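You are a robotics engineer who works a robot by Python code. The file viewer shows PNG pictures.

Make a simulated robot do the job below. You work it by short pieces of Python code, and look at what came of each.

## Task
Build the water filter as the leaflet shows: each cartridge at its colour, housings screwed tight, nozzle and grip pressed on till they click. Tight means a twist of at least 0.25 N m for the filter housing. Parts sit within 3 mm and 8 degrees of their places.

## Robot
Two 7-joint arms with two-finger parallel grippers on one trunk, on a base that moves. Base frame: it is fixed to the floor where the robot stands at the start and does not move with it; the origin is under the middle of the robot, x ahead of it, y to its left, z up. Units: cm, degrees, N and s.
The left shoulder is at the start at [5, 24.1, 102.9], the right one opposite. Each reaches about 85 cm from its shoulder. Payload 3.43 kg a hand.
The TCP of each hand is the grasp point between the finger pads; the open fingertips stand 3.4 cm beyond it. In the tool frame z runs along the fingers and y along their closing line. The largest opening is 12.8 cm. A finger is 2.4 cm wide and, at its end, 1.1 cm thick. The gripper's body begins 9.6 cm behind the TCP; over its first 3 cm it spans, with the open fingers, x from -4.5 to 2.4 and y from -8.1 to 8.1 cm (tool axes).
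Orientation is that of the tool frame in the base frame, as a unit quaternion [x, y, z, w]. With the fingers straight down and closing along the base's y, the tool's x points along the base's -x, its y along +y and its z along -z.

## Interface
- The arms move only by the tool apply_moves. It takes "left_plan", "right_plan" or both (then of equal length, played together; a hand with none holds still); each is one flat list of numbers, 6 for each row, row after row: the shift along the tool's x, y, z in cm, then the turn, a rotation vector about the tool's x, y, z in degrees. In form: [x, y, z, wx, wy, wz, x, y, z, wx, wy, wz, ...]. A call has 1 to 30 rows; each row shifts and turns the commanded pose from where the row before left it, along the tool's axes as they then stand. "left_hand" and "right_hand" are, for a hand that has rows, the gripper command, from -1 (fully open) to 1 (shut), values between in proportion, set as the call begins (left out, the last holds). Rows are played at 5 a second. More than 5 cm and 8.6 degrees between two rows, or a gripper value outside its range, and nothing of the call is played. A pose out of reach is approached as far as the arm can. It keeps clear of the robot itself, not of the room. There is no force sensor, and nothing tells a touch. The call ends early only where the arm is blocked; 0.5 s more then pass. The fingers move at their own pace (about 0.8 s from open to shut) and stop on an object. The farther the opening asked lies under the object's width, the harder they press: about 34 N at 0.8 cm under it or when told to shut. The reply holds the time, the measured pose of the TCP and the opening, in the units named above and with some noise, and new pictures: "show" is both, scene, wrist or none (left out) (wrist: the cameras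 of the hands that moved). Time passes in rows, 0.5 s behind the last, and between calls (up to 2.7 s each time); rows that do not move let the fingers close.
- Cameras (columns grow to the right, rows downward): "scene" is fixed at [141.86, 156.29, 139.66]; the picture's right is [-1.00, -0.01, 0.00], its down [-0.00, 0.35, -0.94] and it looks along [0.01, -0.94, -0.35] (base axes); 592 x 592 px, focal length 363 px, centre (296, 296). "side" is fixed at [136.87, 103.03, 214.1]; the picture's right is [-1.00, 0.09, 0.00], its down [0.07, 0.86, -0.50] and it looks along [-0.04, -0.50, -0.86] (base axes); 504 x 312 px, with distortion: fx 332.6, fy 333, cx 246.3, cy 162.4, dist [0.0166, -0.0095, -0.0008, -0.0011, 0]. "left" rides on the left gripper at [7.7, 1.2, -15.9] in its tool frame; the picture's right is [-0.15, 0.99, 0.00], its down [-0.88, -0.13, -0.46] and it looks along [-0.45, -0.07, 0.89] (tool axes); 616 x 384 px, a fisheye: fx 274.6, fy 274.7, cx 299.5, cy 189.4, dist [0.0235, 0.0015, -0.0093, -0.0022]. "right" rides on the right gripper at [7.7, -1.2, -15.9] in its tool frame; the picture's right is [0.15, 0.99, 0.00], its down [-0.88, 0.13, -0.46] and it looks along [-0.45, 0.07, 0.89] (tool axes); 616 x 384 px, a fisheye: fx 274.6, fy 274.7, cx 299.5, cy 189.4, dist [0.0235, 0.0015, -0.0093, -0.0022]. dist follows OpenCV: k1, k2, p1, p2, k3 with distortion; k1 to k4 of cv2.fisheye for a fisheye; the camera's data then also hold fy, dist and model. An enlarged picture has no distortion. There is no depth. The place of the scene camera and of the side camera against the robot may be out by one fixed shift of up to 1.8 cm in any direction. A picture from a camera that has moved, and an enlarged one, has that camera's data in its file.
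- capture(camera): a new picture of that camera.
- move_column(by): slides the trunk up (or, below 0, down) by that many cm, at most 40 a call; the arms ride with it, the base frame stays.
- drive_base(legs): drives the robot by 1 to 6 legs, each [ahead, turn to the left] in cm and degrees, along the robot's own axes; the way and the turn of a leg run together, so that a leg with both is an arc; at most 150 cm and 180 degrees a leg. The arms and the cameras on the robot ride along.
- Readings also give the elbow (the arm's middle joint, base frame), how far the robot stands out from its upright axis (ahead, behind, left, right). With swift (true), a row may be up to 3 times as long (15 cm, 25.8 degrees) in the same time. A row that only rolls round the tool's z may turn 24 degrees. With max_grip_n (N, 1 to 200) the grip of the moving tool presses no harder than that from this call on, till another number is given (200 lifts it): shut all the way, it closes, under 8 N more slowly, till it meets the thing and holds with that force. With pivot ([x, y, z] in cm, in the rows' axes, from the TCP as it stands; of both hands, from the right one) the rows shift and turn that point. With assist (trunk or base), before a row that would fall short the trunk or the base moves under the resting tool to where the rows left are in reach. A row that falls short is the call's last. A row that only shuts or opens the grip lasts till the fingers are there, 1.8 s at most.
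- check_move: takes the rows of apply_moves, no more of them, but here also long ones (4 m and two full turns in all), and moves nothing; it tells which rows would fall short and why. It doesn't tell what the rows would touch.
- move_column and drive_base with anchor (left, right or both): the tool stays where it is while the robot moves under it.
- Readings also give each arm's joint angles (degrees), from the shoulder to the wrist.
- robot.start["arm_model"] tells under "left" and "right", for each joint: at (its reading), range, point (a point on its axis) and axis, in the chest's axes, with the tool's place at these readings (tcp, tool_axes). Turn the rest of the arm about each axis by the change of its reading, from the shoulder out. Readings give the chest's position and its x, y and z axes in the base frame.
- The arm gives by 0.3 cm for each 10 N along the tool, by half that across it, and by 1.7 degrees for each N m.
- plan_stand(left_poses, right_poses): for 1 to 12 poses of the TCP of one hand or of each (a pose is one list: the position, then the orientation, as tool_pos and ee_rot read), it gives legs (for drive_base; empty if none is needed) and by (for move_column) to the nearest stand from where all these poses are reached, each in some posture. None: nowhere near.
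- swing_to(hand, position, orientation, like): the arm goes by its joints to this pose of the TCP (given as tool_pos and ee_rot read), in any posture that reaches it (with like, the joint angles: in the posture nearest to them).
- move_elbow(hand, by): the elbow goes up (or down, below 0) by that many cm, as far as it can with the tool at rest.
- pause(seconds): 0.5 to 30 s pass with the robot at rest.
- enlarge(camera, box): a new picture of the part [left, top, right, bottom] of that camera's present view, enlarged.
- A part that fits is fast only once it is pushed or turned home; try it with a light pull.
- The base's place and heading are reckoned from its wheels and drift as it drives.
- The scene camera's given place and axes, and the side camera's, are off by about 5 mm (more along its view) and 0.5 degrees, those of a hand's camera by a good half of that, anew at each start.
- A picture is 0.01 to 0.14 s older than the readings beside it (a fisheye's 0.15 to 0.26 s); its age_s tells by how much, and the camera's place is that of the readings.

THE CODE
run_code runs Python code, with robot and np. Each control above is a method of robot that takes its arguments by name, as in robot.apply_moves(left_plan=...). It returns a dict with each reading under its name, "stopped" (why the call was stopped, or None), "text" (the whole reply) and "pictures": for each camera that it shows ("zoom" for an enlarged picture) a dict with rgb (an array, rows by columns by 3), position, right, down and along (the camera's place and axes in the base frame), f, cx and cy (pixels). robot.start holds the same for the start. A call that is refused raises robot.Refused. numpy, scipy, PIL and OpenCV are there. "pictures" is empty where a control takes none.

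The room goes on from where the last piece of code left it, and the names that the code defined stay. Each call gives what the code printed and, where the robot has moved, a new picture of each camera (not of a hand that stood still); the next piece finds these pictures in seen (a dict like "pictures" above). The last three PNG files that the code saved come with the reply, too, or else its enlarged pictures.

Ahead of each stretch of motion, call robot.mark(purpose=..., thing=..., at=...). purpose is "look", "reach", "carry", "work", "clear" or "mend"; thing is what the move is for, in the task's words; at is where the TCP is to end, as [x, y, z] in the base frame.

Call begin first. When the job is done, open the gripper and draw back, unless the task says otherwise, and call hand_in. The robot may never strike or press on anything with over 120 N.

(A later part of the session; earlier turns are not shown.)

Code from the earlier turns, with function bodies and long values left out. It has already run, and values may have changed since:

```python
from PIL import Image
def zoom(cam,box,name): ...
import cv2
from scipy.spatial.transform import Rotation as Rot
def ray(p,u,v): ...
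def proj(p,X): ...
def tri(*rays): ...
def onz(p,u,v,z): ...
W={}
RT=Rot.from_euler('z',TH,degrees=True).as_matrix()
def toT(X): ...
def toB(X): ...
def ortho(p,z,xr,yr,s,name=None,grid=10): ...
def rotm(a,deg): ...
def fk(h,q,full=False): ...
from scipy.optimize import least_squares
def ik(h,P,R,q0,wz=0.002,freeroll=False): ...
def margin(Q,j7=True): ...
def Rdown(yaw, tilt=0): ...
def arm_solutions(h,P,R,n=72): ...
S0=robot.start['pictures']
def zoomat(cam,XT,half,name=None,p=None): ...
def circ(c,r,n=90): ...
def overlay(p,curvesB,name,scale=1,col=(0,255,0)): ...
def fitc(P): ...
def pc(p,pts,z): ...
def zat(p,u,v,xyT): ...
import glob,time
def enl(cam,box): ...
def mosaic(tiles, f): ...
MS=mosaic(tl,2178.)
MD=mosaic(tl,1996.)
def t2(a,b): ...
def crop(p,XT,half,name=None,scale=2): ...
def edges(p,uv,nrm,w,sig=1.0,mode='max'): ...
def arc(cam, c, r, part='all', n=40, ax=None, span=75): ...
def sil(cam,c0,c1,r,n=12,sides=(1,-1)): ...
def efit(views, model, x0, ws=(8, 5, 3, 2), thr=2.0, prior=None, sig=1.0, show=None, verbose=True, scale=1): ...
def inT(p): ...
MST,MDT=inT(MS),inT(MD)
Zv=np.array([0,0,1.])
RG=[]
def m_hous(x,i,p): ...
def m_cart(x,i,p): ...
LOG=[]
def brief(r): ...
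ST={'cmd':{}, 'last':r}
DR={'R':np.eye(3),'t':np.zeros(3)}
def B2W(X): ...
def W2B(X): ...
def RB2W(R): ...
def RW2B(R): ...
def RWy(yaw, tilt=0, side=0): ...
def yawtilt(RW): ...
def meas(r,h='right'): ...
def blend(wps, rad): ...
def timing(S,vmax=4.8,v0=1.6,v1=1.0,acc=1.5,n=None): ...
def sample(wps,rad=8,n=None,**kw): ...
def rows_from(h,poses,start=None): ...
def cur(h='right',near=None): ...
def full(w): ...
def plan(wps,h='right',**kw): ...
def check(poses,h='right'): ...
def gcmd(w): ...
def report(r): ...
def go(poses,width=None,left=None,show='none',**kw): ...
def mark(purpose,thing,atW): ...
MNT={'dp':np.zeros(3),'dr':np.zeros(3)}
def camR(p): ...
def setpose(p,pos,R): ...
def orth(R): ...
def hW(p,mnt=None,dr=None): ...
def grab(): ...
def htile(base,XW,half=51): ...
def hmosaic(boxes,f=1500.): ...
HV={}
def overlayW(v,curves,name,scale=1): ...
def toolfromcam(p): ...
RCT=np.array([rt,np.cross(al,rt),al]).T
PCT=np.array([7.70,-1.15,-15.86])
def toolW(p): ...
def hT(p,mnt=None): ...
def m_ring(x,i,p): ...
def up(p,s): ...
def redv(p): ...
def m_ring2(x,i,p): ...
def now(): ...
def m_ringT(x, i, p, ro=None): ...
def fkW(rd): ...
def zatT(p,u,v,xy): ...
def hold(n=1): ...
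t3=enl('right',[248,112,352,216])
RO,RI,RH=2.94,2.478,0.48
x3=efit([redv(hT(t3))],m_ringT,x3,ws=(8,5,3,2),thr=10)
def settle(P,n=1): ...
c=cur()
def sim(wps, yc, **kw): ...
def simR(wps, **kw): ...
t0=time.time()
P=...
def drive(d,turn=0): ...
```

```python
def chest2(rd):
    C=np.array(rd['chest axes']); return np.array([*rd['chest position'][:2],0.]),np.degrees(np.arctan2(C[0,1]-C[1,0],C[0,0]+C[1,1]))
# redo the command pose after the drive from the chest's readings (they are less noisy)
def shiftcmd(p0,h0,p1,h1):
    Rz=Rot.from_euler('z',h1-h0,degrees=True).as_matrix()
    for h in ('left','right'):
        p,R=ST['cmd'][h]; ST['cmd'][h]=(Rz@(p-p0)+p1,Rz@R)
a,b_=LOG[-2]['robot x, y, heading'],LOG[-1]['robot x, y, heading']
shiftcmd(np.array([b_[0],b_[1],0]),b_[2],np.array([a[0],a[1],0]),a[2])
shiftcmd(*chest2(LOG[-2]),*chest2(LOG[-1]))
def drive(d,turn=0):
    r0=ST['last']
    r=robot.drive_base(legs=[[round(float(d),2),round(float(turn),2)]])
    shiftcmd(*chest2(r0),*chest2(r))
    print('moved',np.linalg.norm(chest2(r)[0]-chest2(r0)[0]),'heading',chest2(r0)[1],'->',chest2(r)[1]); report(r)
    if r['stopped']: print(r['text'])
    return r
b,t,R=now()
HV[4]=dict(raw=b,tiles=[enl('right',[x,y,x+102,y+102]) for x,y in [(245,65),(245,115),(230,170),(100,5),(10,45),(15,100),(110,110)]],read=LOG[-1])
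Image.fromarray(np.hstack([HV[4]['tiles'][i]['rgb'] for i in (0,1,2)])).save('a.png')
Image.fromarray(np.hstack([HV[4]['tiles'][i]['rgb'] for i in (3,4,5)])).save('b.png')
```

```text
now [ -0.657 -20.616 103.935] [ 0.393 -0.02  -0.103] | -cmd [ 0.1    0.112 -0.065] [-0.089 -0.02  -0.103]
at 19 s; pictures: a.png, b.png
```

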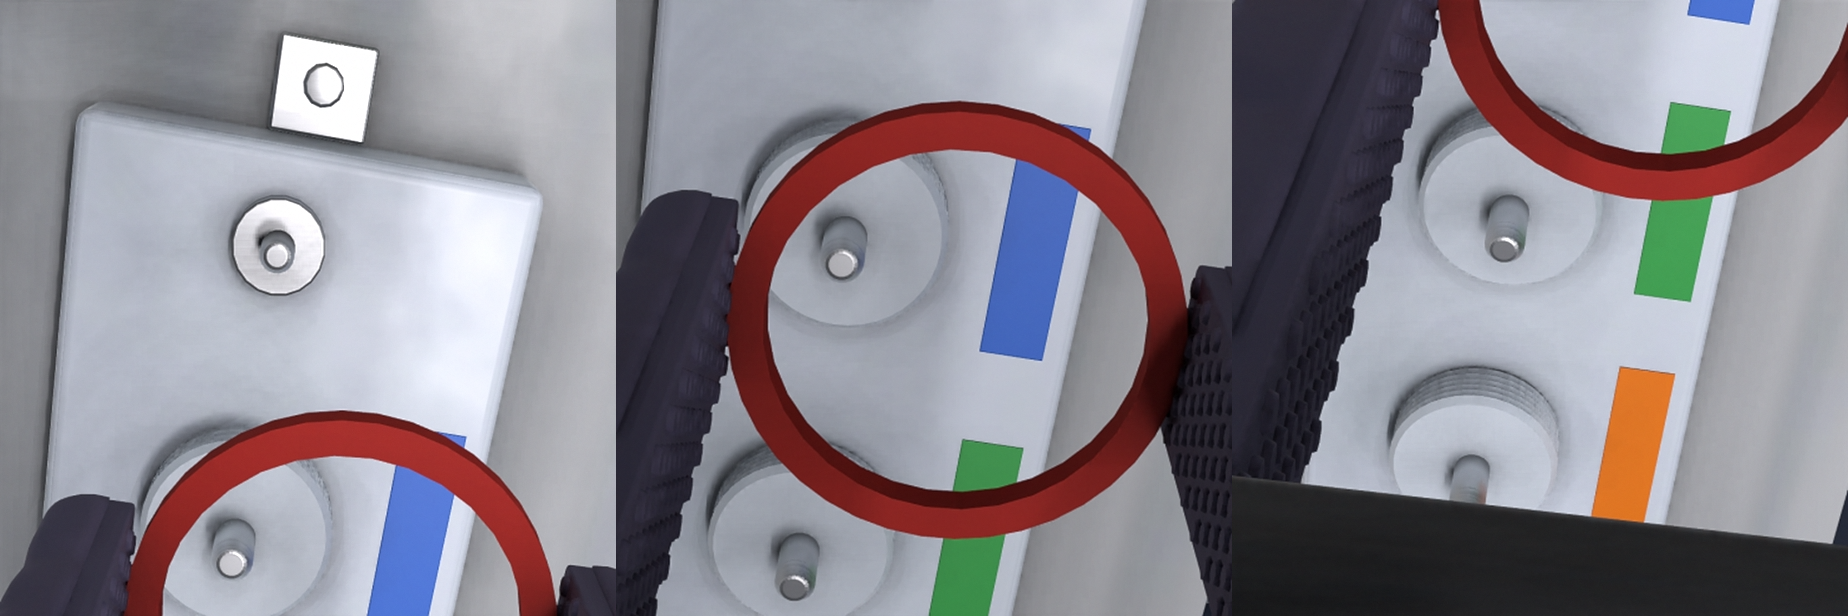

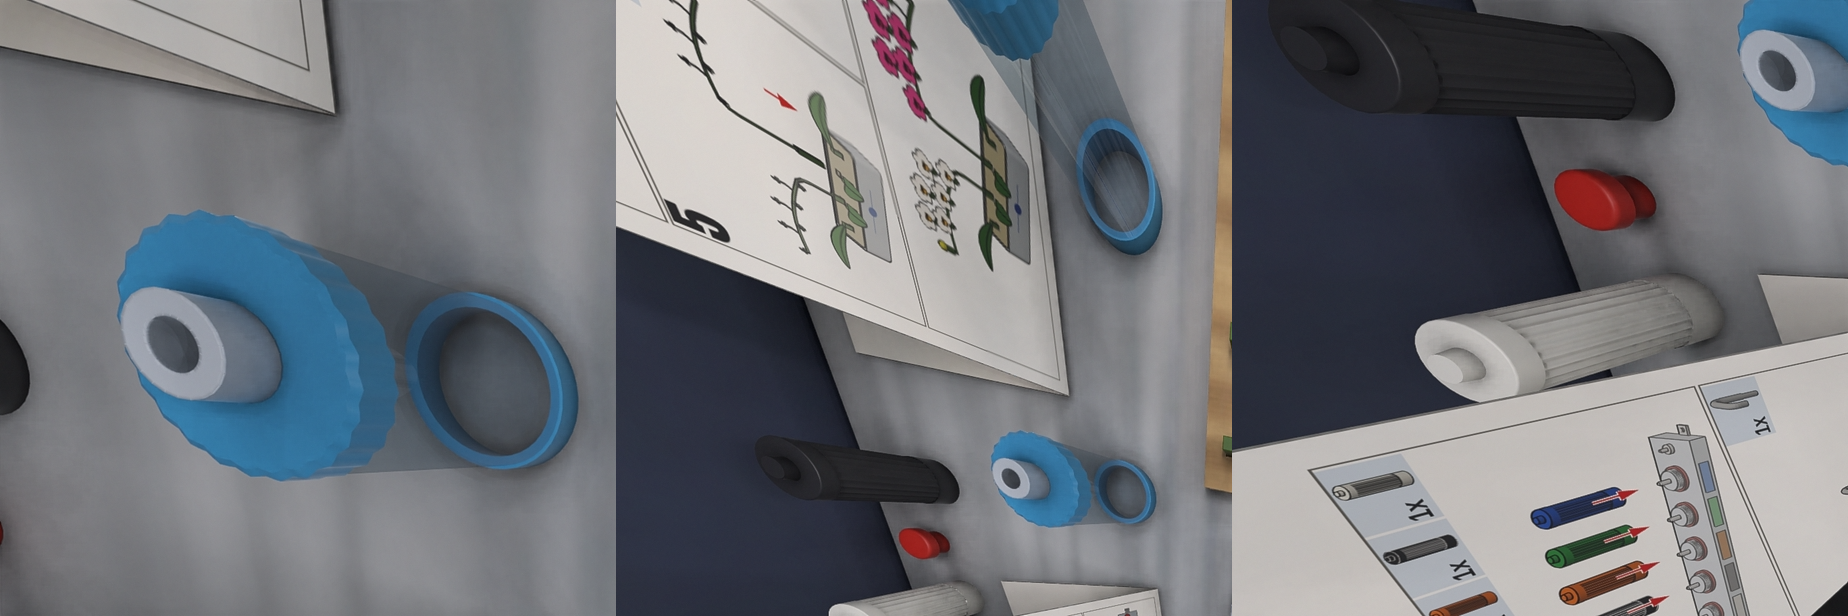

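```python
YP={1:17.,2:8.5,3:0.,4:-8.5,5:-17.}
def line(a,b,n=10,m=0.1):
    a=np.array(a,float);b=np.array(b,float); t=np.linspace(m,1-m,n)[:,None]
    return a+(b-a)*t,np.tile((b-a)/np.linalg.norm(b-a),(n,1))
def rect(x0,x1,y0,y1,z,nl=12,ns=6):
    return [line([x0,y0,z],[x0,y1,z],nl),line([x1,y0,z],[x1,y1,z],nl),line([x0,y0,z],[x1,y0,z],ns,.2),line([x0,y1,z],[x1,y1,z],ns,.2)]
def xf(L,R,t): return [(P@R.T+t,T@R.T) for P,T in L]
# shape: lx0,lx1,ly,rb,hb,rp,hp,ye,rc,hc,hpe
SH=np.array([-5.3,-3.7,3.0,2.3,1.5,0.48,3.3,24.0,1.2,0.5,1.7])
def m_man(s,cam,labels=(1,2,3,4,5),bosses=(1,2,3,4,5),ends=(1,-1),pins=None):
    L=[]
    for k in labels: L+=rect(s[0],s[1],YP[k]-s[2],YP[k]+s[2],0)
    for k in bosses: L.append(arc(cam,np.array([0,YP[k],s[4]]),s[3],'far',20))
    for k in (bosses if pins is None else pins):
        c=np.array([0,YP[k],0.]); L.append(sil(cam,c+Zv*(s[4]+0.3),c+Zv*(s[6]-0.3),s[5],4)); L.append(arc(cam,c+Zv*s[6],s[5]-0.15,'far',5,span=50))
    for e in ends:
        c=np.array([0,e*s[7],0.]); L.append(arc(cam,c+Zv*s[9],s[8],(50,130),8)); L.append(arc(cam,c+Zv*s[9],s[8],(-130,-50),8)); L.append(arc(cam,c,s[8],'near',10,span=60))
    return L
def posed(fn,pose,p):
    R=Rot.from_rotvec(pose[3:6],degrees=True).as_matrix() if len(pose)>3 else np.eye(3); t=np.array(pose[:3])
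    return xf(fn((p['position']-t)@R),R,t)
def mm(x,i,p):
    pose=np.r_[x[11:14],x[14:17]]
    if i==1: pose=pose+np.r_[x[17],x[18],0,0,0,x[19]]
    return posed(lambda cam:m_man(x[:11],cam),pose,p)
x0=np.r_[SH,0,0,82.95,0.2,0,0,0,0,0]
pr=lambda x:np.r_[(x[17:19])*10,x[19]*3,(x[15])*2,(x[10]-1.7)]
x=efit([MST,MDT],mm,x0,ws=(6,4,3,2,2),prior=pr,show='a.png')
XM=x
```

```text
fit [-5.276, -3.657, 3.004, 2.292, 1.552, 0.488, 3.22, 23.818, 1.067, 0.627, 1.7, -0.498, 0.231, 83.092, 0.564, 0.135, -0.215, 0.64, -0.309, -0.105] n 761 / 794 med px 0.22 inl 0.89
at 19 s; pictures: a.png
```

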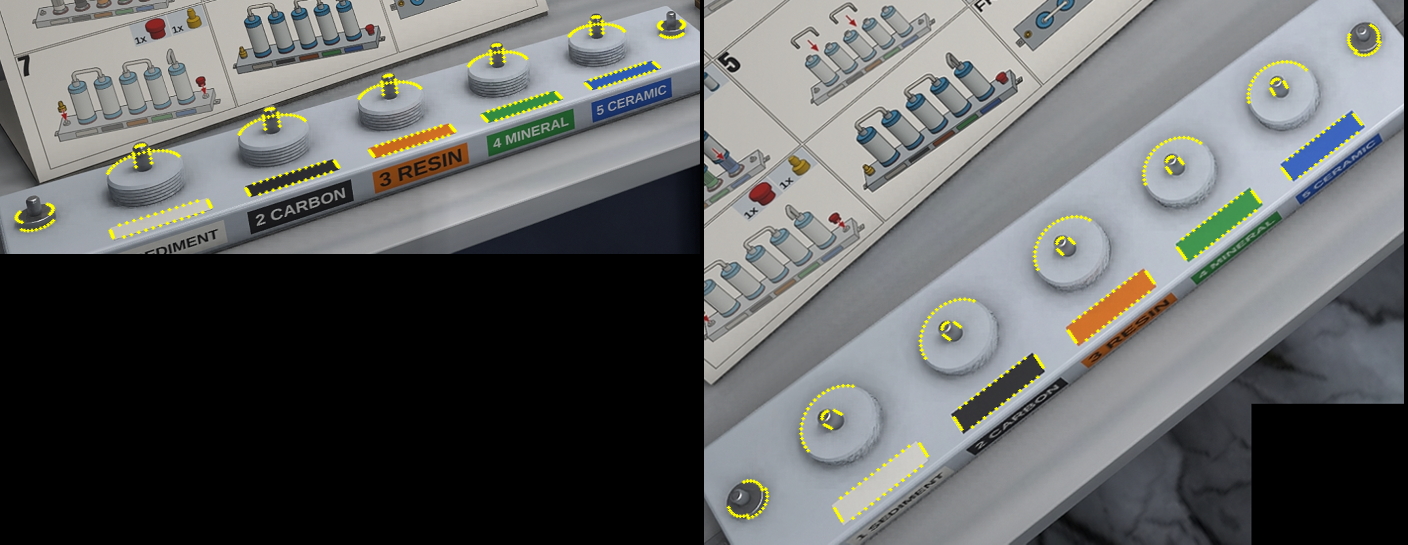

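```python
_edges=edges
def edges(p,uv,nrm,w,sig=1.0,mode='max'):
    d,g=_edges(p,uv,nrm,w,sig)
    if p.get('mask') is not None:
        H,Wd=p['mask'].shape
        for q in (uv,uv+d[:,None]*nrm):
            g=g*(~p['mask'][np.clip(q[:,1].astype(int),0,H-1),np.clip(q[:,0].astype(int),0,Wd-1)])
    return d,g
def hull(p,pts):
    m=np.zeros(p['rgb'].shape[:2],np.uint8)
    R=camR(p); c=(np.array(pts)-p['position'])@R
    pts=np.array(pts)[c[:,2]>0.5]
    uv=np.clip(proj(p,pts),-2e4,2e4).astype(np.int32)
    cv2.fillConvexPoly(m,cv2.convexHull(uv),1); return m>0
def box(x,y,z): return [[a,b,c] for a in x for b in y for c in z]
def handmask(t,w,extra=None,red=False,dil=6):
    p=hT(t); m=hull(p,box((-2.4,2.5),(-8.1,8.1),(-9.5,-12)))
    for s in (1,-1):
        m|=hull(p,box((-1.25,1.25),(s*(w/2-0.05),s*(w/2+1.2)),(3.45,-1)))
        m|=hull(p,box((-1.35,1.35),(s*(w/2-0.05),s*(w/2+1.9)),(-0.6,-9.6)))
    if extra is not None:
        for e in extra: m|=hull(p,e)
    if red:
        im=t['rgb'].astype(float); m|=(im[...,0]>2.2*im[...,1])&(im[...,0]>2.2*im[...,2])
    return cv2.dilate(m.astype(np.uint8),np.ones((2*dil+1,2*dil+1),np.uint8))>0
def hv(t,w=None,frame='W',**kw):
    q=hW(t) if frame=='W' else hT(t)
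    if w is not None: q['mask']=handmask(t,w,**kw)
    return q
vs=[hv(HV[4]['tiles'][i],5.8,red=True) for i in (0,1,2)]
print(onz(vs[1],980-616,351,84.3),onz(vs[1],1042-616,360,84.3),onz(vs[2],1635-1232,294,84.3),onz(vs[2],1620-1232,367,84.3),onz(vs[1],842-616,263,87.6),onz(vs[2],1504-1232,247,87.6),onz(vs[0],277,256,86))
```

```text
[ -2.477 -13.244  84.3  ] [ -4.    -13.243  84.3  ] [-2.41  -5.018 84.3  ] [-2.36  -2.595 84.3  ] [  1.062 -16.209  87.6  ] [ 1.166 -8.022 87.6  ] [  1.    -22.748  86.   ]
at 19 s; pictures: none, as the robot has not moved
```

```python
SH=np.array([-5.28,-3.68,3.0,2.29,1.55,0.49,3.25,23.8,1.15,0.55,1.7])
def mh(x,i,p):
    s=SH.copy(); s[:2]+=x[6]; s[3]=x[7]; s[6]=x[8]; s[7]=x[9]; s[8]=x[10]
    return posed(lambda cam:m_man(s,cam,labels=(3,4,5),bosses=(3,4,5),ends=(-1,)),x[:6],p)
X=onz(vs[1],980-616,351,83.2); x0=np.r_[X[0]+3.68+0.08,X[1]+14,83.2,0,0,-0.4,0,2.29,3.25,23.8,1.15]
x=efit(vs,mh,x0,ws=(14,10,6,4,3,2),prior=lambda x:np.r_[x[3:5]*10,(x[8]-3.25)*10],show='a.png')
def in_hand_ring(t):
    return efit([redv(hv(t,5.8,'T'))],m_ringT,[0,0,2.93],ws=(16,8,5,3,2),thr=10)
xr=in_hand_ring(HV[4]['tiles'][1])
efit([redv(hv(HV[4]['tiles'][1],5.8,'T'))],m_ringT,[*xr,0,0],ws=(5,3,2),thr=10,show='b.png');
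```

```text
fit [1.263, 1.2, 83.144, -0.25, -0.082, -0.58, 0.002, 2.212, 3.437, 23.73, 1.022] n 248 / 699 med px 0.15 inl 0.95
fit [-0.156, 0.034, 2.965] n 157 / 160 med px 0.57 inl 0.77
fit [-0.172, 0.025, 3.024, 0.011, -0.023] n 160 / 160 med px 0.26 inl 0.97
at 19 s; pictures: a.png, b.png
```

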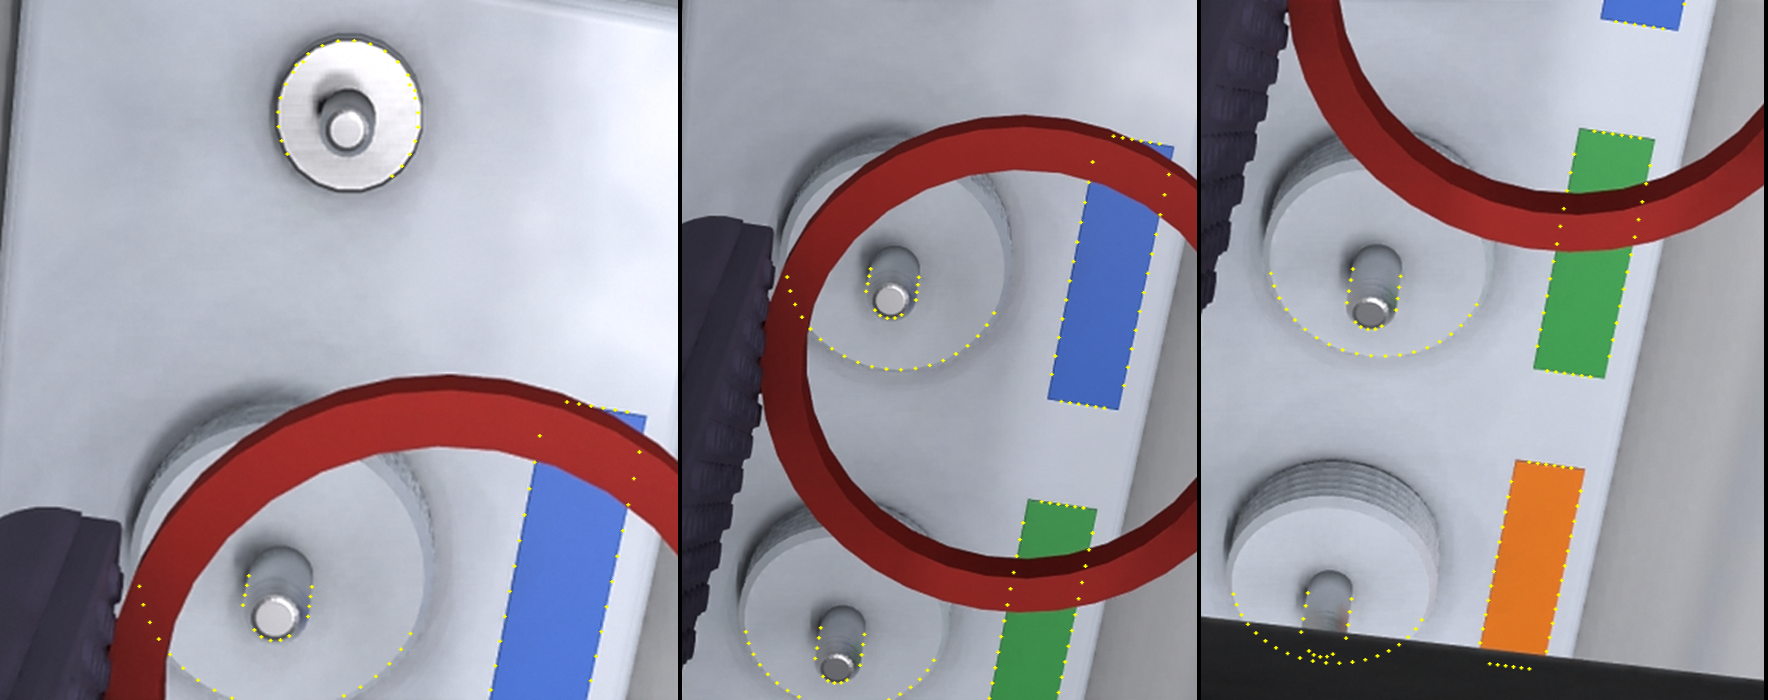

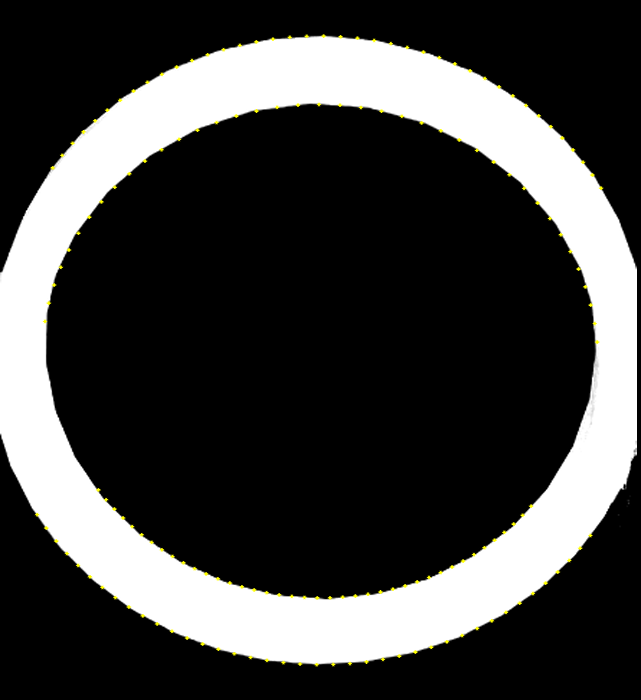

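```python
SH[3]=2.21; SH[6]=3.4; SH[7]=23.75; SH[8]=1.03; ZM=83.15
_enl=enl
def enl(cam,box):
    t=_enl(cam,box)
    if cam=='right': t['cmdB']=ST['cmd']['right'][0].copy()
    return t
def grab():
    t=robot.capture(camera='right')['pictures']['right']; t['cmdB']=ST['cmd']['right'][0].copy(); return t
def hW(p,mnt=None,dr=None):
    mnt=mnt or MNT; dr=dr or DR
    t,R=toolfromcam(p); t=p.get('cmdB',t)
    pos=t+R@(PCT+RCT@mnt['dp']); Rc=R@RCT@Rot.from_rotvec(mnt['dr'],degrees=True).as_matrix()
    return setpose(p,toT(pos)@dr['R'].T+dr['t'],dr['R']@RT.T@Rc)
def apply_reg(pose,about=np.zeros(3)):
    # the manifold was found at pose (x,y,z,rx,ry,rz) in W: move W onto it, exact at the point 'about' (manifold coords)
    Rf=Rot.from_rotvec(pose[3:6],degrees=True).as_matrix(); seenat=Rf@about+pose[:3]
    Rz=Rot.from_euler('z',-pose[5],degrees=True).as_matrix()
    want=about+[0,0,ZM]
    DR['t']=Rz@(DR['t']-seenat)+want; DR['R']=Rz@DR['R']
    print('DR',DR['t'],np.degrees(np.arctan2(DR['R'][1,0],DR['R'][0,0])))
MREG=[]
def reg(tiles,w,about,ws=(14,10,6,4,3,2),x0=None,show='a.png',apply=True,zw=0.5,**kw):
    hk={k:kw.pop(k) for k in ('extra','red') if k in kw}
    vs=[hv(t,w,**hk) for t in tiles]
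    x0=np.r_[0,0,ZM,0,0,0] if x0 is None else x0
    x=efit(vs,lambda x,i,p:posed(lambda cam:m_man(SH,cam,**kw),x,p),x0,ws=ws,prior=lambda x:np.r_[x[3:5]*10,(x[2]-ZM)*zw],show=show)
    Rf=Rot.from_rotvec(x[3:6],degrees=True).as_matrix(); print('seen at',Rf@np.array(about)+x[:3],'rot',x[3:6])
    MREG.append((tiles,x,dict(R=DR['R'].copy(),t=DR['t'].copy()),w,hk,kw))
    if apply: apply_reg(x,np.array(about,float))
    return x
for t in HV[4]['tiles']: t['cmdB']=ST['cmd']['right'][0].copy()
reg(HV[4]['tiles'][:3],5.8,[0,-17,0],x0=x[:6]+[-0.1,-0.1,0.06,0,0,0],red=True,labels=(3,4,5),bosses=(3,4,5),ends=(-1,))
print(cur())
def tcp_for(part_tool,targetW,yaw=0,tilt=0,side=0):
    return np.r_[np.array(targetW,float)-RWy(yaw,tilt,side)@np.array(part_tool,float),yaw,tilt,side]
ringT=np.array([-0.16,0.03,2.96+RH])
g=tcp_for(ringT,[0,-17,ZM+2.6])
P=settle(plan([g+[0,0,5,0,0,0],g],rad=5,v1=0.4,acc=1.3))
print(len(P))
mark('carry','O-ring',g-[0,0,2.6,0,0,0])
r=go(P)
b,t,R=now()
T5=[htile(b,[-1,-17,ZM+1],60),htile(b,[-2,-9,ZM],51),htile(b,[0,-24,ZM],51)]
x=reg(T5,5.8,[0,-17,0],red=True,labels=(4,5),bosses=(4,5),ends=(-1,),apply=False)
xr=in_hand_ring(T5[0])
```

```text
fit [1.164, 1.079, 83.214, -0.356, -0.184, -0.571] n 249 / 699 med px 0.17 inl 0.94
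seen at [  0.994 -15.92   83.32 ] rot [-0.356 -0.184 -0.571]
DR [-1.153 -1.091 -0.17 ] 0.5709645116573824
[ -1.704 -21.826 103.83    1.053  -0.      0.   ]
8
t 20.8 stopped: None 
 tcp [  0.076 -16.949  89.12 ] [ 0.068 -0.     0.   ] | meas-cmd [ 0.046  0.211 -0.07 ] [0.068 0.    0.   ] | w 5.71
 q [90.7, 58.3, -105.7, 81.4, -87.3, 75.2, -156.2] elbow [  9.846 -44.637 120.55 ] chest [-39.252 -68.348 120.74 ]
now [  0.08  -17.13   89.153] [-0.063  0.016  0.019] | -cmd [ 0.05   0.03  -0.037] [-0.063  0.016  0.019]
fit [-0.007, 0.172, 82.787, -0.641, 0.002, 0.093] n 107 / 492 med px 0.27 inl 0.85
seen at [  0.02  -16.827  82.978] rot [-0.641  0.002  0.093]
fit [-0.157, 0.031, 2.961] n 159 / 160 med px 0.48 inl 0.77
at 21 s; pictures: scene, right, side
```

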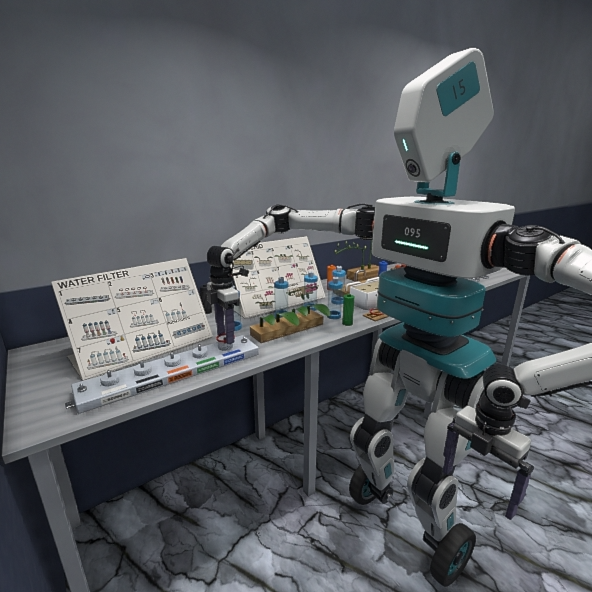

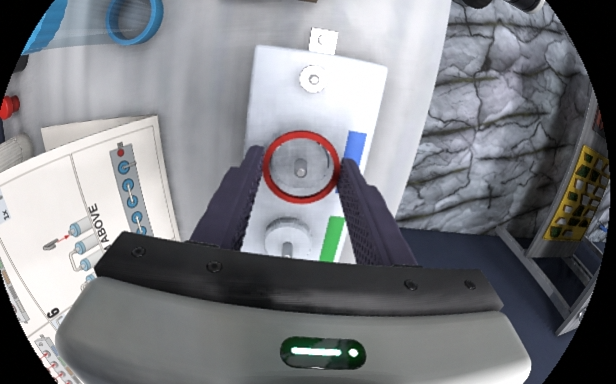

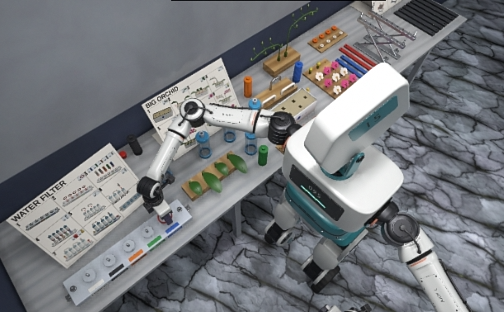

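```python
im=Image.open('a.png'); print(im.size); im.thumbnail((1800,1800)); im.save('a.png')
def fixz(cam,XW,half,s=1):
    # XW in world axes; fixed cameras are off by about 1 cm
    z=zoomat(cam,np.array(XW,float)+[-0.3,0.1,0],half); return up(z,s) if s!=1 else z
def pair(XW,half=24,name='b.png'):
    a=fixz('scene',XW,half); b=fixz('side',XW,half*1.4,1.89)
    im=np.hstack([a['rgb'][:590],b['rgb'][:590]]); Image.fromarray(im).save(name); return a,b
pair([0,-17,85]);
```

```text
(2042, 700)
at 21 s; pictures: a.png, b.png
```

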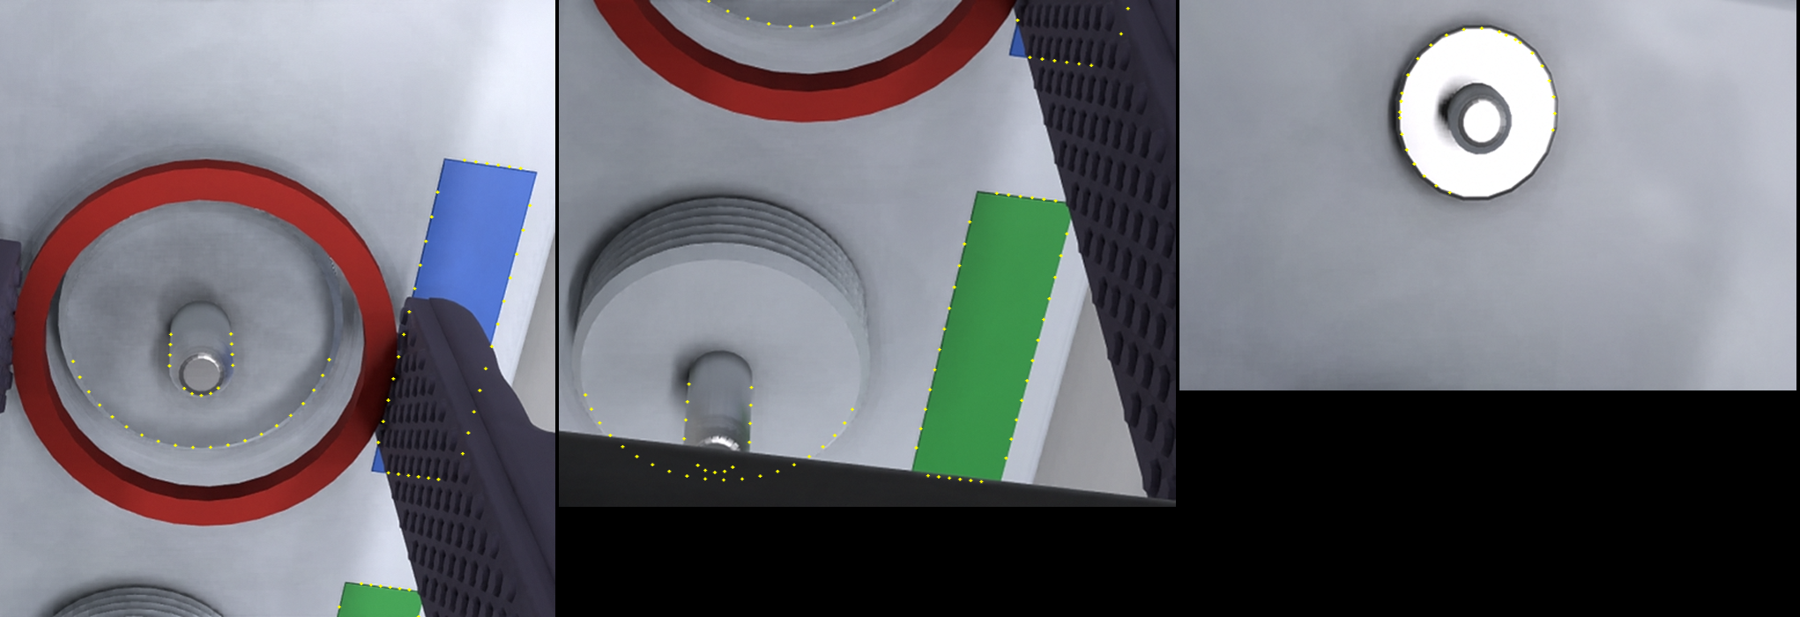

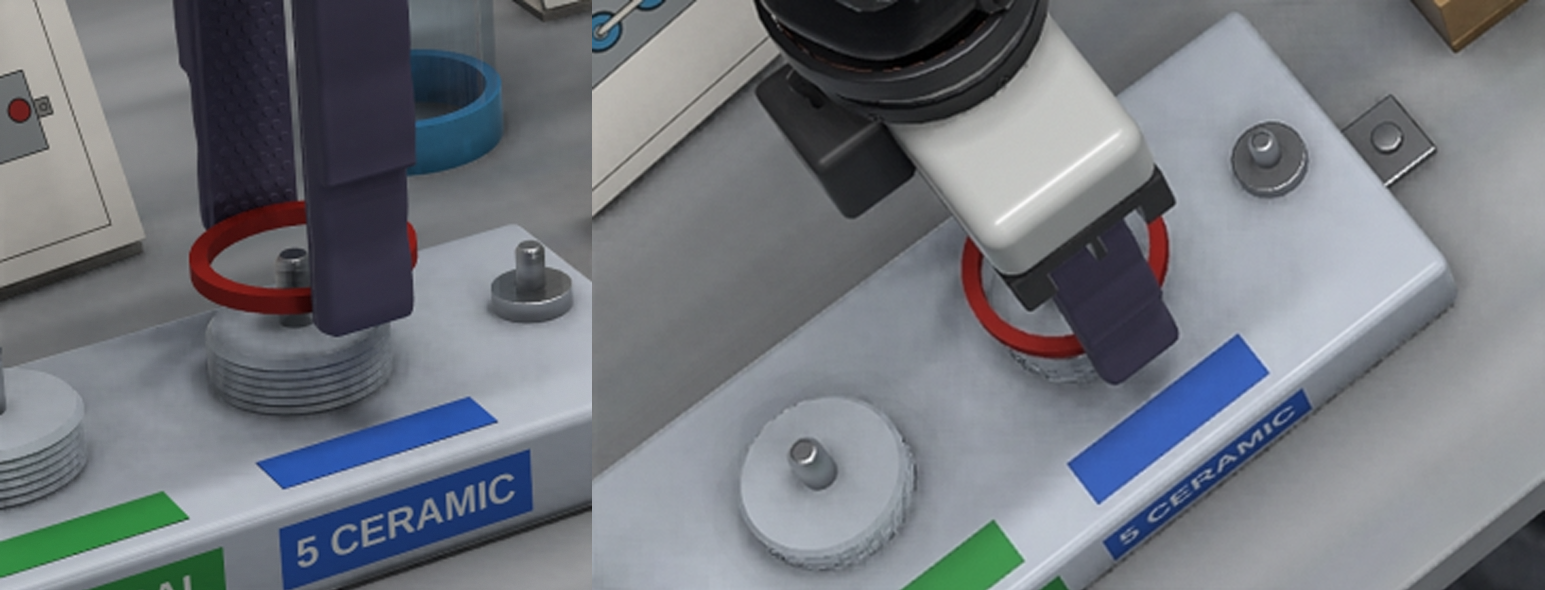

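```python
_efit=efit
def efit(*a,**k):
    x=_efit(*a,**k)
    if k.get('show'):
        im=Image.open(k['show'])
        if im.size[0]>1800: im.thumbnail((1800,1800)); im.save(k['show'])
    return x
# shape for hand views: lx0,lx1,ly,rb(top face),hb,rp,hp,ye,rc,hc,rpt
SHh=np.array([-5.28,-3.68,3.0,2.21,1.5,0.49,3.35,23.75,1.03,0.55,0.3])
def m_manh(s,cam,labels=(1,2,3,4,5),bosses=(1,2,3,4,5),ends=(1,-1),pins=None):
    L=[]
    for k in labels: L+=rect(s[0],s[1],YP[k]-s[2],YP[k]+s[2],0)
    for k in bosses:
        L.append(arc(cam,np.array([0,YP[k],s[4]]),s[3],'far',20,span=60)); L.append(arc(cam,np.array([0,YP[k],s[4]]),s[3],'near',16,span=60))
    for k in (bosses if pins is None else pins):
        c=np.array([0,YP[k],0.]); L.append(sil(cam,c+Zv*(s[4]+0.3),c+Zv*(s[6]-0.4),s[5],4)); L.append(arc(cam,c+Zv*s[6],s[10],'all',10))
    for e in ends:
        c=np.array([0,e*s[7],0.]); L.append(arc(cam,c+Zv*s[9],s[8],'all',20))
    return L
FTIP=RCT.T@(np.array([0,0,3.4])-PCT-RCT@MNT['dp'])   # where the tip's middle lies in camera axes
def mnt_from(dr,dxy=(0,0,0)):
    Rc=RCT@Rot.from_rotvec(dr,degrees=True).as_matrix()
    pos=np.array([0,0,3.4])+dxy-Rc@FTIP
    return {'dr':np.array(dr),'dp':RCT.T@(pos-PCT)}
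def back(L,v_true,v_used):
    # express points seen by the corrected camera in the frame of the view that efit holds
    R=camR(v_used)@camR(v_true).T
    return [((P-v_true['position'])@R.T+v_used['position'],T@R.T) for P,T in L]
tl=HV[4]['tiles'][:3]+T5; grp=[0,0,0,1,1,1]
vs=[hv(t,5.8,red=True) for t in tl]
def mj(x,i,p):
    s=SHh.copy(); s[:2]+=x[0]; s[3]=x[1]; s[4]=x[2]; s[6]=x[3]; s[7]=x[4]; s[8]=x[5]; s[10]=x[6]
    v=hW(tl[i],mnt_from(x[7:10])); o=x[14+6*grp[i]:20+6*grp[i]]
    pose=np.r_[x[10:13]+o[:3],o[3:5],x[13]+o[5]]
    L=posed(lambda cam:m_manh(s,cam,labels=(3,4,5),bosses=(3,4,5),ends=(-1,)),pose,v)
    return back(L,v,p)
x0=np.r_[0,2.21,1.5,3.35,23.75,1.03,0.3, -0.3,0,0, 0,0.1,83.05,0, np.zeros(12)]
sg=0.5
pr=lambda x:np.r_[x[7:10]/0.4,x[14:17]/0.1,x[17:20]/0.07,x[20:23]/0.1,x[23:26]/0.07,(x[2]-1.52)/0.05]*sg
x=efit(vs,mj,x0,ws=(10,6,4,3,2,2),prior=pr,thr=1.5)
XJ=x
```

```text
fit [-0.012, 2.214, 1.595, 3.472, 23.791, 1.042, 0.27, -0.073, -0.003, -0.032, -0.01, 0.148, 82.913, 0.046, 0.004, -0.076, 0.077, 0.033, -0.034, -0.053, -0.004, 0.076, -0.077, -0.029, 0.04, 0.053] n 429 / 1740 med px 0.19 inl 0.97
at 21 s; pictures: none, as the robot has not moved
```

```python
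SHh=np.array([-5.29,-3.69,3.0,2.21,1.58,0.49,3.45,23.8,1.04,0.55,0.27])
SH=np.array([-5.29,-3.69,3.0,2.27,1.56,0.49,3.3,23.8,1.09,0.58,1.7])
MNT.update(mnt_from([-0.1,0,0]))
def fixW(p,c):
    q=inT(p); R=Rot.from_rotvec(c[3:6],degrees=True).as_matrix()
    return setpose(q,q['position']+c[:3],R@orth(camR(q)))
# single-view centres of round things
def centre(v,X0,r,ws=(5,3,2)):
    X0=np.array(X0,float)
    x=efit([v],lambda x,i,p:[arc(p['position'],np.r_[x[:2],X0[2]],x[2],'all',30)],[X0[0],X0[1],r],ws=ws,verbose=False)
    return proj(v,np.r_[x[:2],X0[2]])[0],x[2]
OB={}
for k in ['h1_top','h2_top','h3_top','h4_top','h5_top','black_top','green_top','orange_top','blue_top']:
    rr=1.1 if k[0]=='h' else 0.7
    OB[k]=[centre(v,toT(W[k]),rr) for v in (MST,MDT)]; print(k,[round(o[1],2) for o in OB[k]],tri(*[ray(v,*o[0]) for v,o in zip((MST,MDT),OB[k])]))
for k in range(5):
    o=[]
    for v in (MST,MDT):
        x=efit([redv(v)],lambda x,i,p:m_ring([x[0],x[1],80.8,x[2],x[3],x[4]],i,p),[RG[k][0]-0.1,RG[k][1]+0.1,2.94,2.47,0.48],ws=(7,5,3,2),thr=10,verbose=False)
        o.append((proj(v,[x[0],x[1],80.8])[0],x[2]))
    OB['ring%d'%(k+1)]=o; print(k,tri(*[ray(v,*a[0]) for v,a in zip((MST,MDT),o)]))
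# manifold points as seen in each mosaic (from the earlier fit)
MP=np.array([[x,y,z] for y in YP.values() for x,z in ((-4.5,0),(0,1.56))])
uvM=[]
for i,v in enumerate((MST,MDT)):
    pose=XM[11:17]+(np.r_[XM[17],XM[18],0,0,0,XM[19]] if i else 0)
    x=efit([v],lambda x,i,p:posed(lambda cam:m_man(SH,cam),x,p),pose,ws=(4,3,2,2))
    uvM.append(proj(v,MP@Rot.from_rotvec(x[3:],degrees=True).as_matrix().T+x[:3]))
ZM=83.0
keys=list(OB)
def ba(x):
    cs=[x[0:6],x[6:12]]; zh,zc,zr=x[12:15]; XY=x[15:].reshape(-1,2); res=[]
    for i,p in enumerate((MS,MD)):
        v=fixW(p,cs[i]); res.append((proj(v,MP+[0,0,ZM])-uvM[i]).ravel()/0.3)
        P3=np.c_[XY,[zh if k[0]=='h' else zr if k[:4]=='ring' else zc for k in keys]]
        res.append((proj(v,P3)-np.array([OB[k][i][0] for k in keys])).ravel()/0.5)
        res.append(cs[i][3:]/0.6); res.append(cs[i][:3]/3)
    res.append((cs[0][:3]-cs[1][:3])/0.9); res.append([(zr-81.9)/0.2])
    return np.concatenate(res)
s=least_squares(ba,np.r_[np.zeros(12),96.5,92,81.9,np.array([toT(W[k])[:2] for k in keys]).ravel()],loss='soft_l1')
FC={'scene':s.x[:6],'side':s.x[6:12]}; print(FC,s.x[12:15],np.abs(s.fun).max(),np.std(s.fun))
PW={k:np.r_[xy,s.x[12] if k[0]=='h' else s.x[14] if k[:4]=='ring' else s.x[13]] for k,xy in zip(keys,s.x[15:].reshape(-1,2))}
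for k in PW: print(k,PW[k])
MSW,MDW=fixW(MS,FC['scene']),fixW(MD,FC['side'])
```

```text
h1_top [np.float64(1.13), np.float64(1.11)] (array([ 17.959, -29.15 ,  95.982]), [0.01987081535539305, 0.019870815355395356])
h2_top [np.float64(1.1), np.float64(1.1)] (array([ 16.896, -50.398,  95.783]), [0.014107627581720567, 0.014107627581713106])
h3_top [np.float64(1.13), np.float64(0.84)] (array([ 16.039, -64.748,  95.77 ]), [0.01552280387800413, 0.015522803877990264])
h4_top [np.float64(1.12), np.float64(1.11)] (array([  4.025, -67.947,  95.685]), [0.033368936624770494, 0.033368936624771244])
h5_top [np.float64(1.13), np.float64(1.11)] (array([ 15.564, -80.407,  95.528]), [0.03988849057317718, 0.03988849057317718])
black_top [np.float64(0.68), np.float64(0.7)] (array([ 38.77 , -26.984,  91.568]), [0.01453862407551396, 0.014538624075528726])
green_top [np.float64(0.69), np.float64(0.69)] (array([ -4.495, -67.455,  91.389]), [0.0410060104743801, 0.04100601047438537])
orange_top [np.float64(0.72), np.float64(0.97)] (array([ 31.535, -90.401,  90.92 ]), [0.08906865879502007, 0.08906865879500331])
blue_top [np.float64(0.72), np.float64(0.95)] (array([  22.056, -117.376,   90.71 ]), [0.04347243154518038, 0.043472431545179005])
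0 (array([ -5.873, -82.731,  80.906]), [0.0776515636027832, 0.0776515636027687])
1 (array([ -6.061, -89.492,  80.849]), [0.08350901039076906, 0.0835090103907588])
2 (array([ -6.113, -96.621,  80.787]), [0.09096414373392767, 0.09096414373391577])
3 (array([  -6.152, -103.975,   80.691]), [0.10399138035038712, 0.10399138035037454])
4 (array([  -6.2  , -111.305,   80.625]), [0.11217842729465059, 0.11217842729462543])
fit [-0.356, 0.191, 83.018, 0.421, 0.177, -0.447] n 368 / 397 med px 0.20 inl 0.91
fit [-0.096, -0.122, 83.617, 0.158, 1.452, -0.494] n 394 / 397 med px 0.20 inl 0.91
{'scene': array([-0.046, -0.54 , -0.549, -0.426, -0.201,  0.449]), 'side': array([-0.057, -0.13 , -0.747, -0.118, -0.097,  0.505])} [96.623 92.291 82.087] 1.9492959857660708 0.38404274601022664
h1_top [ 17.486 -28.645  96.623]
h2_top [ 16.508 -49.64   96.623]
h3_top [ 15.801 -63.865  96.623]
h4_top [  3.879 -67.075  96.623]
h5_top [ 15.311 -79.226  96.623]
black_top [ 38.072 -26.342  92.291]
green_top [ -4.498 -66.721  92.291]
orange_top [ 31.023 -88.847  92.291]
blue_top [  21.772 -115.395   92.291]
ring1 [ -5.788 -81.799  82.087]
ring2 [ -5.937 -88.458  82.087]
ring3 [ -5.951 -95.473  82.087]
ring4 [  -5.971 -102.673   82.087]
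ring5 [  -5.982 -109.872   82.087]
at 21 s; pictures: none, as the robot has not moved
```

```python
def fixv(cam,XW,half):
    base=fixW(S0[cam],FC[cam]); u,v=proj(base,XW)[0]; H,Wd=base['rgb'].shape[:2]
    hy=half*H/Wd
    bx=[max(0,int(round(u-half))),max(0,int(round(v-hy))),min(Wd,int(round(u+half))),min(H,int(round(v+hy)))]
    return fixW(_enl(cam,bx),FC[cam])
def darkmask(v,dil=3):
    im=v['rgb'].astype(float); m=(im[...,2]>im[...,1]*1.12)&(im[...,0]>im[...,1]*1.0)&(im.sum(2)<330)
    m=cv2.morphologyEx(m.astype(np.uint8),cv2.MORPH_OPEN,np.ones((3,3),np.uint8))
    return cv2.dilate(m,np.ones((2*dil+1,2*dil+1),np.uint8))>0
def fixpair(XW,half=40,mask=True):
    vs=[fixv('scene',XW,half),fixv('side',XW,half)]
    if mask:
        for v in vs: v['mask']=darkmask(v)
    return vs
fv=fixpair([0,-17,85],36)
x=efit([redv(v) for v in fv],lambda x,i,p:m_ring([*x,RO,RI,RH],i,p),[0,-17.1,86.2],ws=(10,6,4,3,2),thr=10,show='a.png')
xm=efit(fv,lambda x,i,p:posed(lambda cam:m_man(SH,cam,labels=(4,5),bosses=(4,),ends=(-1,)),x,p),[0,0,ZM],ws=(4,3,2))
print('ring bottom - seat (fixed)',x-[0,0,RH]-xm-[0,-17,0])
def reg(tiles,w,about,ws=(14,10,6,4,3,2),x0=None,show='a.png',apply=True,zw=0.5,**kw):
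    hk={k:kw.pop(k) for k in ('extra','red') if k in kw}
    vs=[hv(t,w,**hk) for t in tiles]
    x0=np.r_[0,0,ZM,0,0,0] if x0 is None else np.array(x0,float)
    x=efit(vs,lambda x,i,p:posed(lambda cam:m_manh(SHh,cam,**kw),x,p),x0,ws=ws,prior=lambda x:np.r_[x[3:5]*25,(x[2]-ZM)*zw],show=show,thr=1.5)
    Rf=Rot.from_rotvec(x[3:6],degrees=True).as_matrix(); print('seen at',Rf@np.array(about)+x[:3],'rot',x[3:6])
    MREG.append((tiles,x,dict(R=DR['R'].copy(),t=DR['t'].copy()),w,hk,kw))
    if apply: apply_reg(x,np.array(about,float))
    return x
x=reg(T5,5.8,[0,-17,0],red=True,labels=(4,5),bosses=(4,5),ends=(-1,),x0=[0,0.2,82.85,0,0,0],ws=(6,4,3,2),show='b.png')
xr=in_hand_ring(T5[0])
c=cur(); print('ring bottom - seat (hand)',c[:3]+RWy(*c[3:])@(xr+[0,0,RH])-[0,-17,ZM])
```

```text
fit [0.487, -17.366, 85.632] n 73 / 320 med px 0.47 inl 0.74
fit [0.008, 0.008, 83.008] n 233 / 262 med px 0.26 inl 0.94
ring bottom - seat (fixed) [ 0.479 -0.373  2.144]
fit [-0.013, 0.231, 82.824, -0.094, 0.005, 0.094] n 128 / 600 med px 0.14 inl 0.98
seen at [  0.015 -16.769  82.852] rot [-0.094  0.005  0.094]
DR [-1.142 -1.32  -0.022] 0.47726925460936337
fit [-0.153, 0.03, 2.95] n 159 / 160 med px 0.48 inl 0.77
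ring bottom - seat (hand) [-0.015 -0.238  2.908]
at 21 s; pictures: a.png, b.png
```

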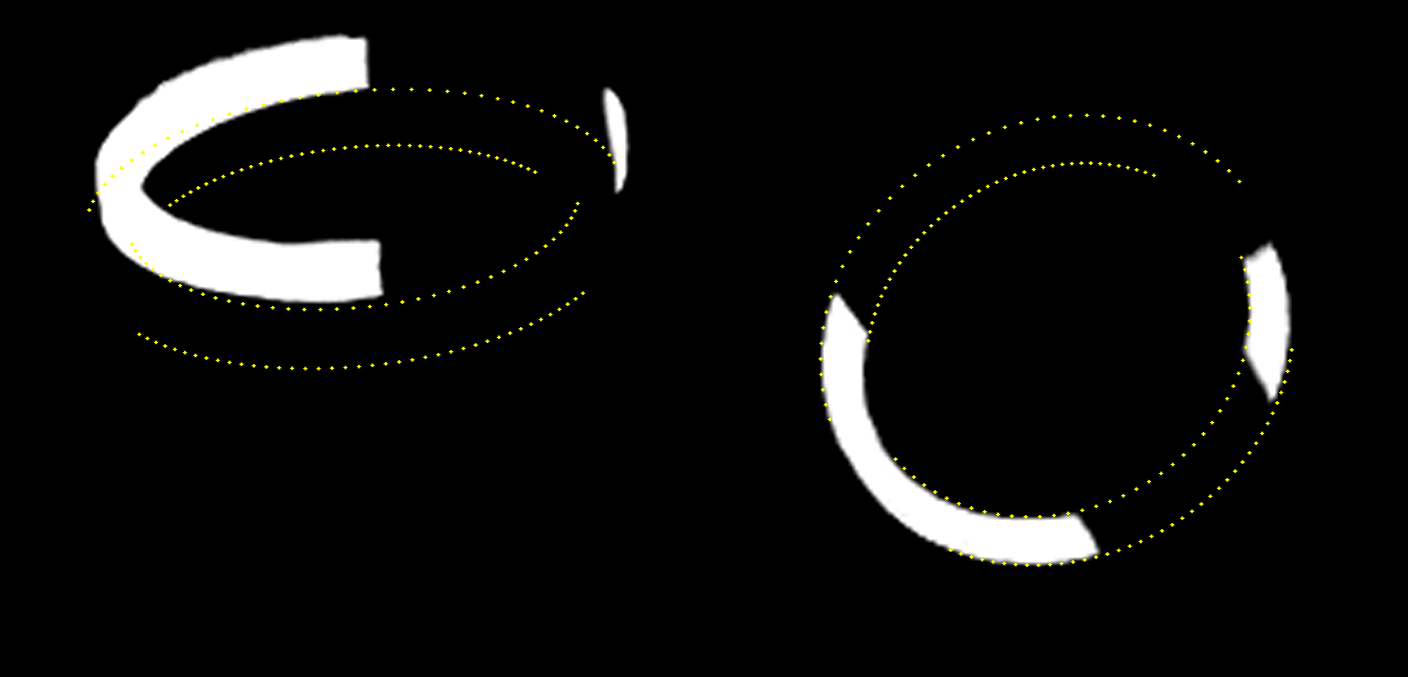

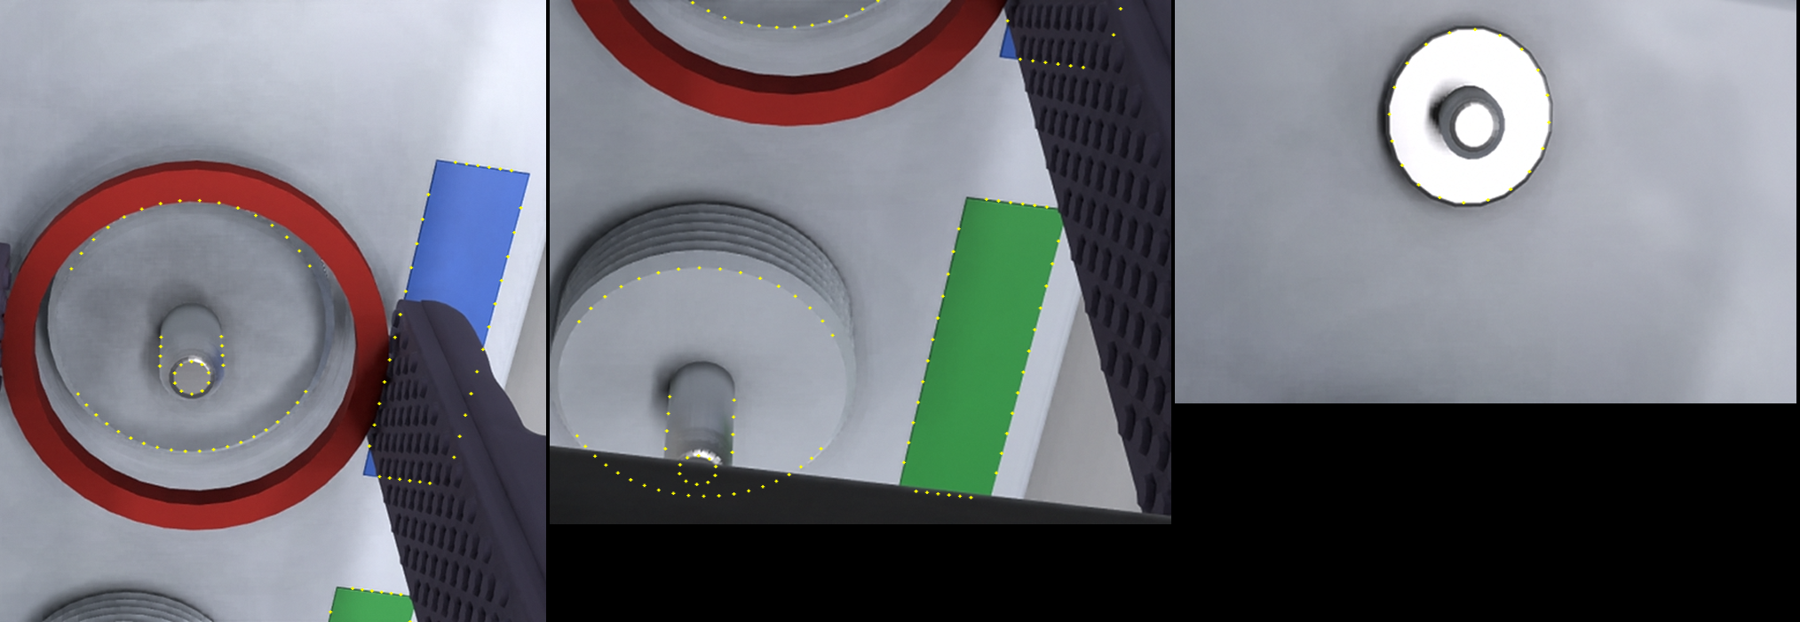

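```python
x=efit([redv(v) for v in fv],lambda x,i,p:m_ring([*x,RO,RI,RH],i,p),[0,-17.2,86.45],ws=(6,4,3,2),thr=10,show='a.png')
print('ring bottom - seat (fixed)',x-[0,0,RH]-xm-[0,-17,0])
x=efit([redv(v) for v in fv],lambda x,i,p:m_ring([*x,RH],i,p),[*x,RO,RI],ws=(4,3,2),thr=10)
```

```text
fit [0.021, -17.348, 86.614] n 110 / 320 med px 0.82 inl 0.64
ring bottom - seat (fixed) [ 0.013 -0.355  3.125]
fit [-0.019, -17.182, 86.641, 2.786, 2.371] n 108 / 320 med px 0.19 inl 0.94
at 21 s; pictures: a.png
```

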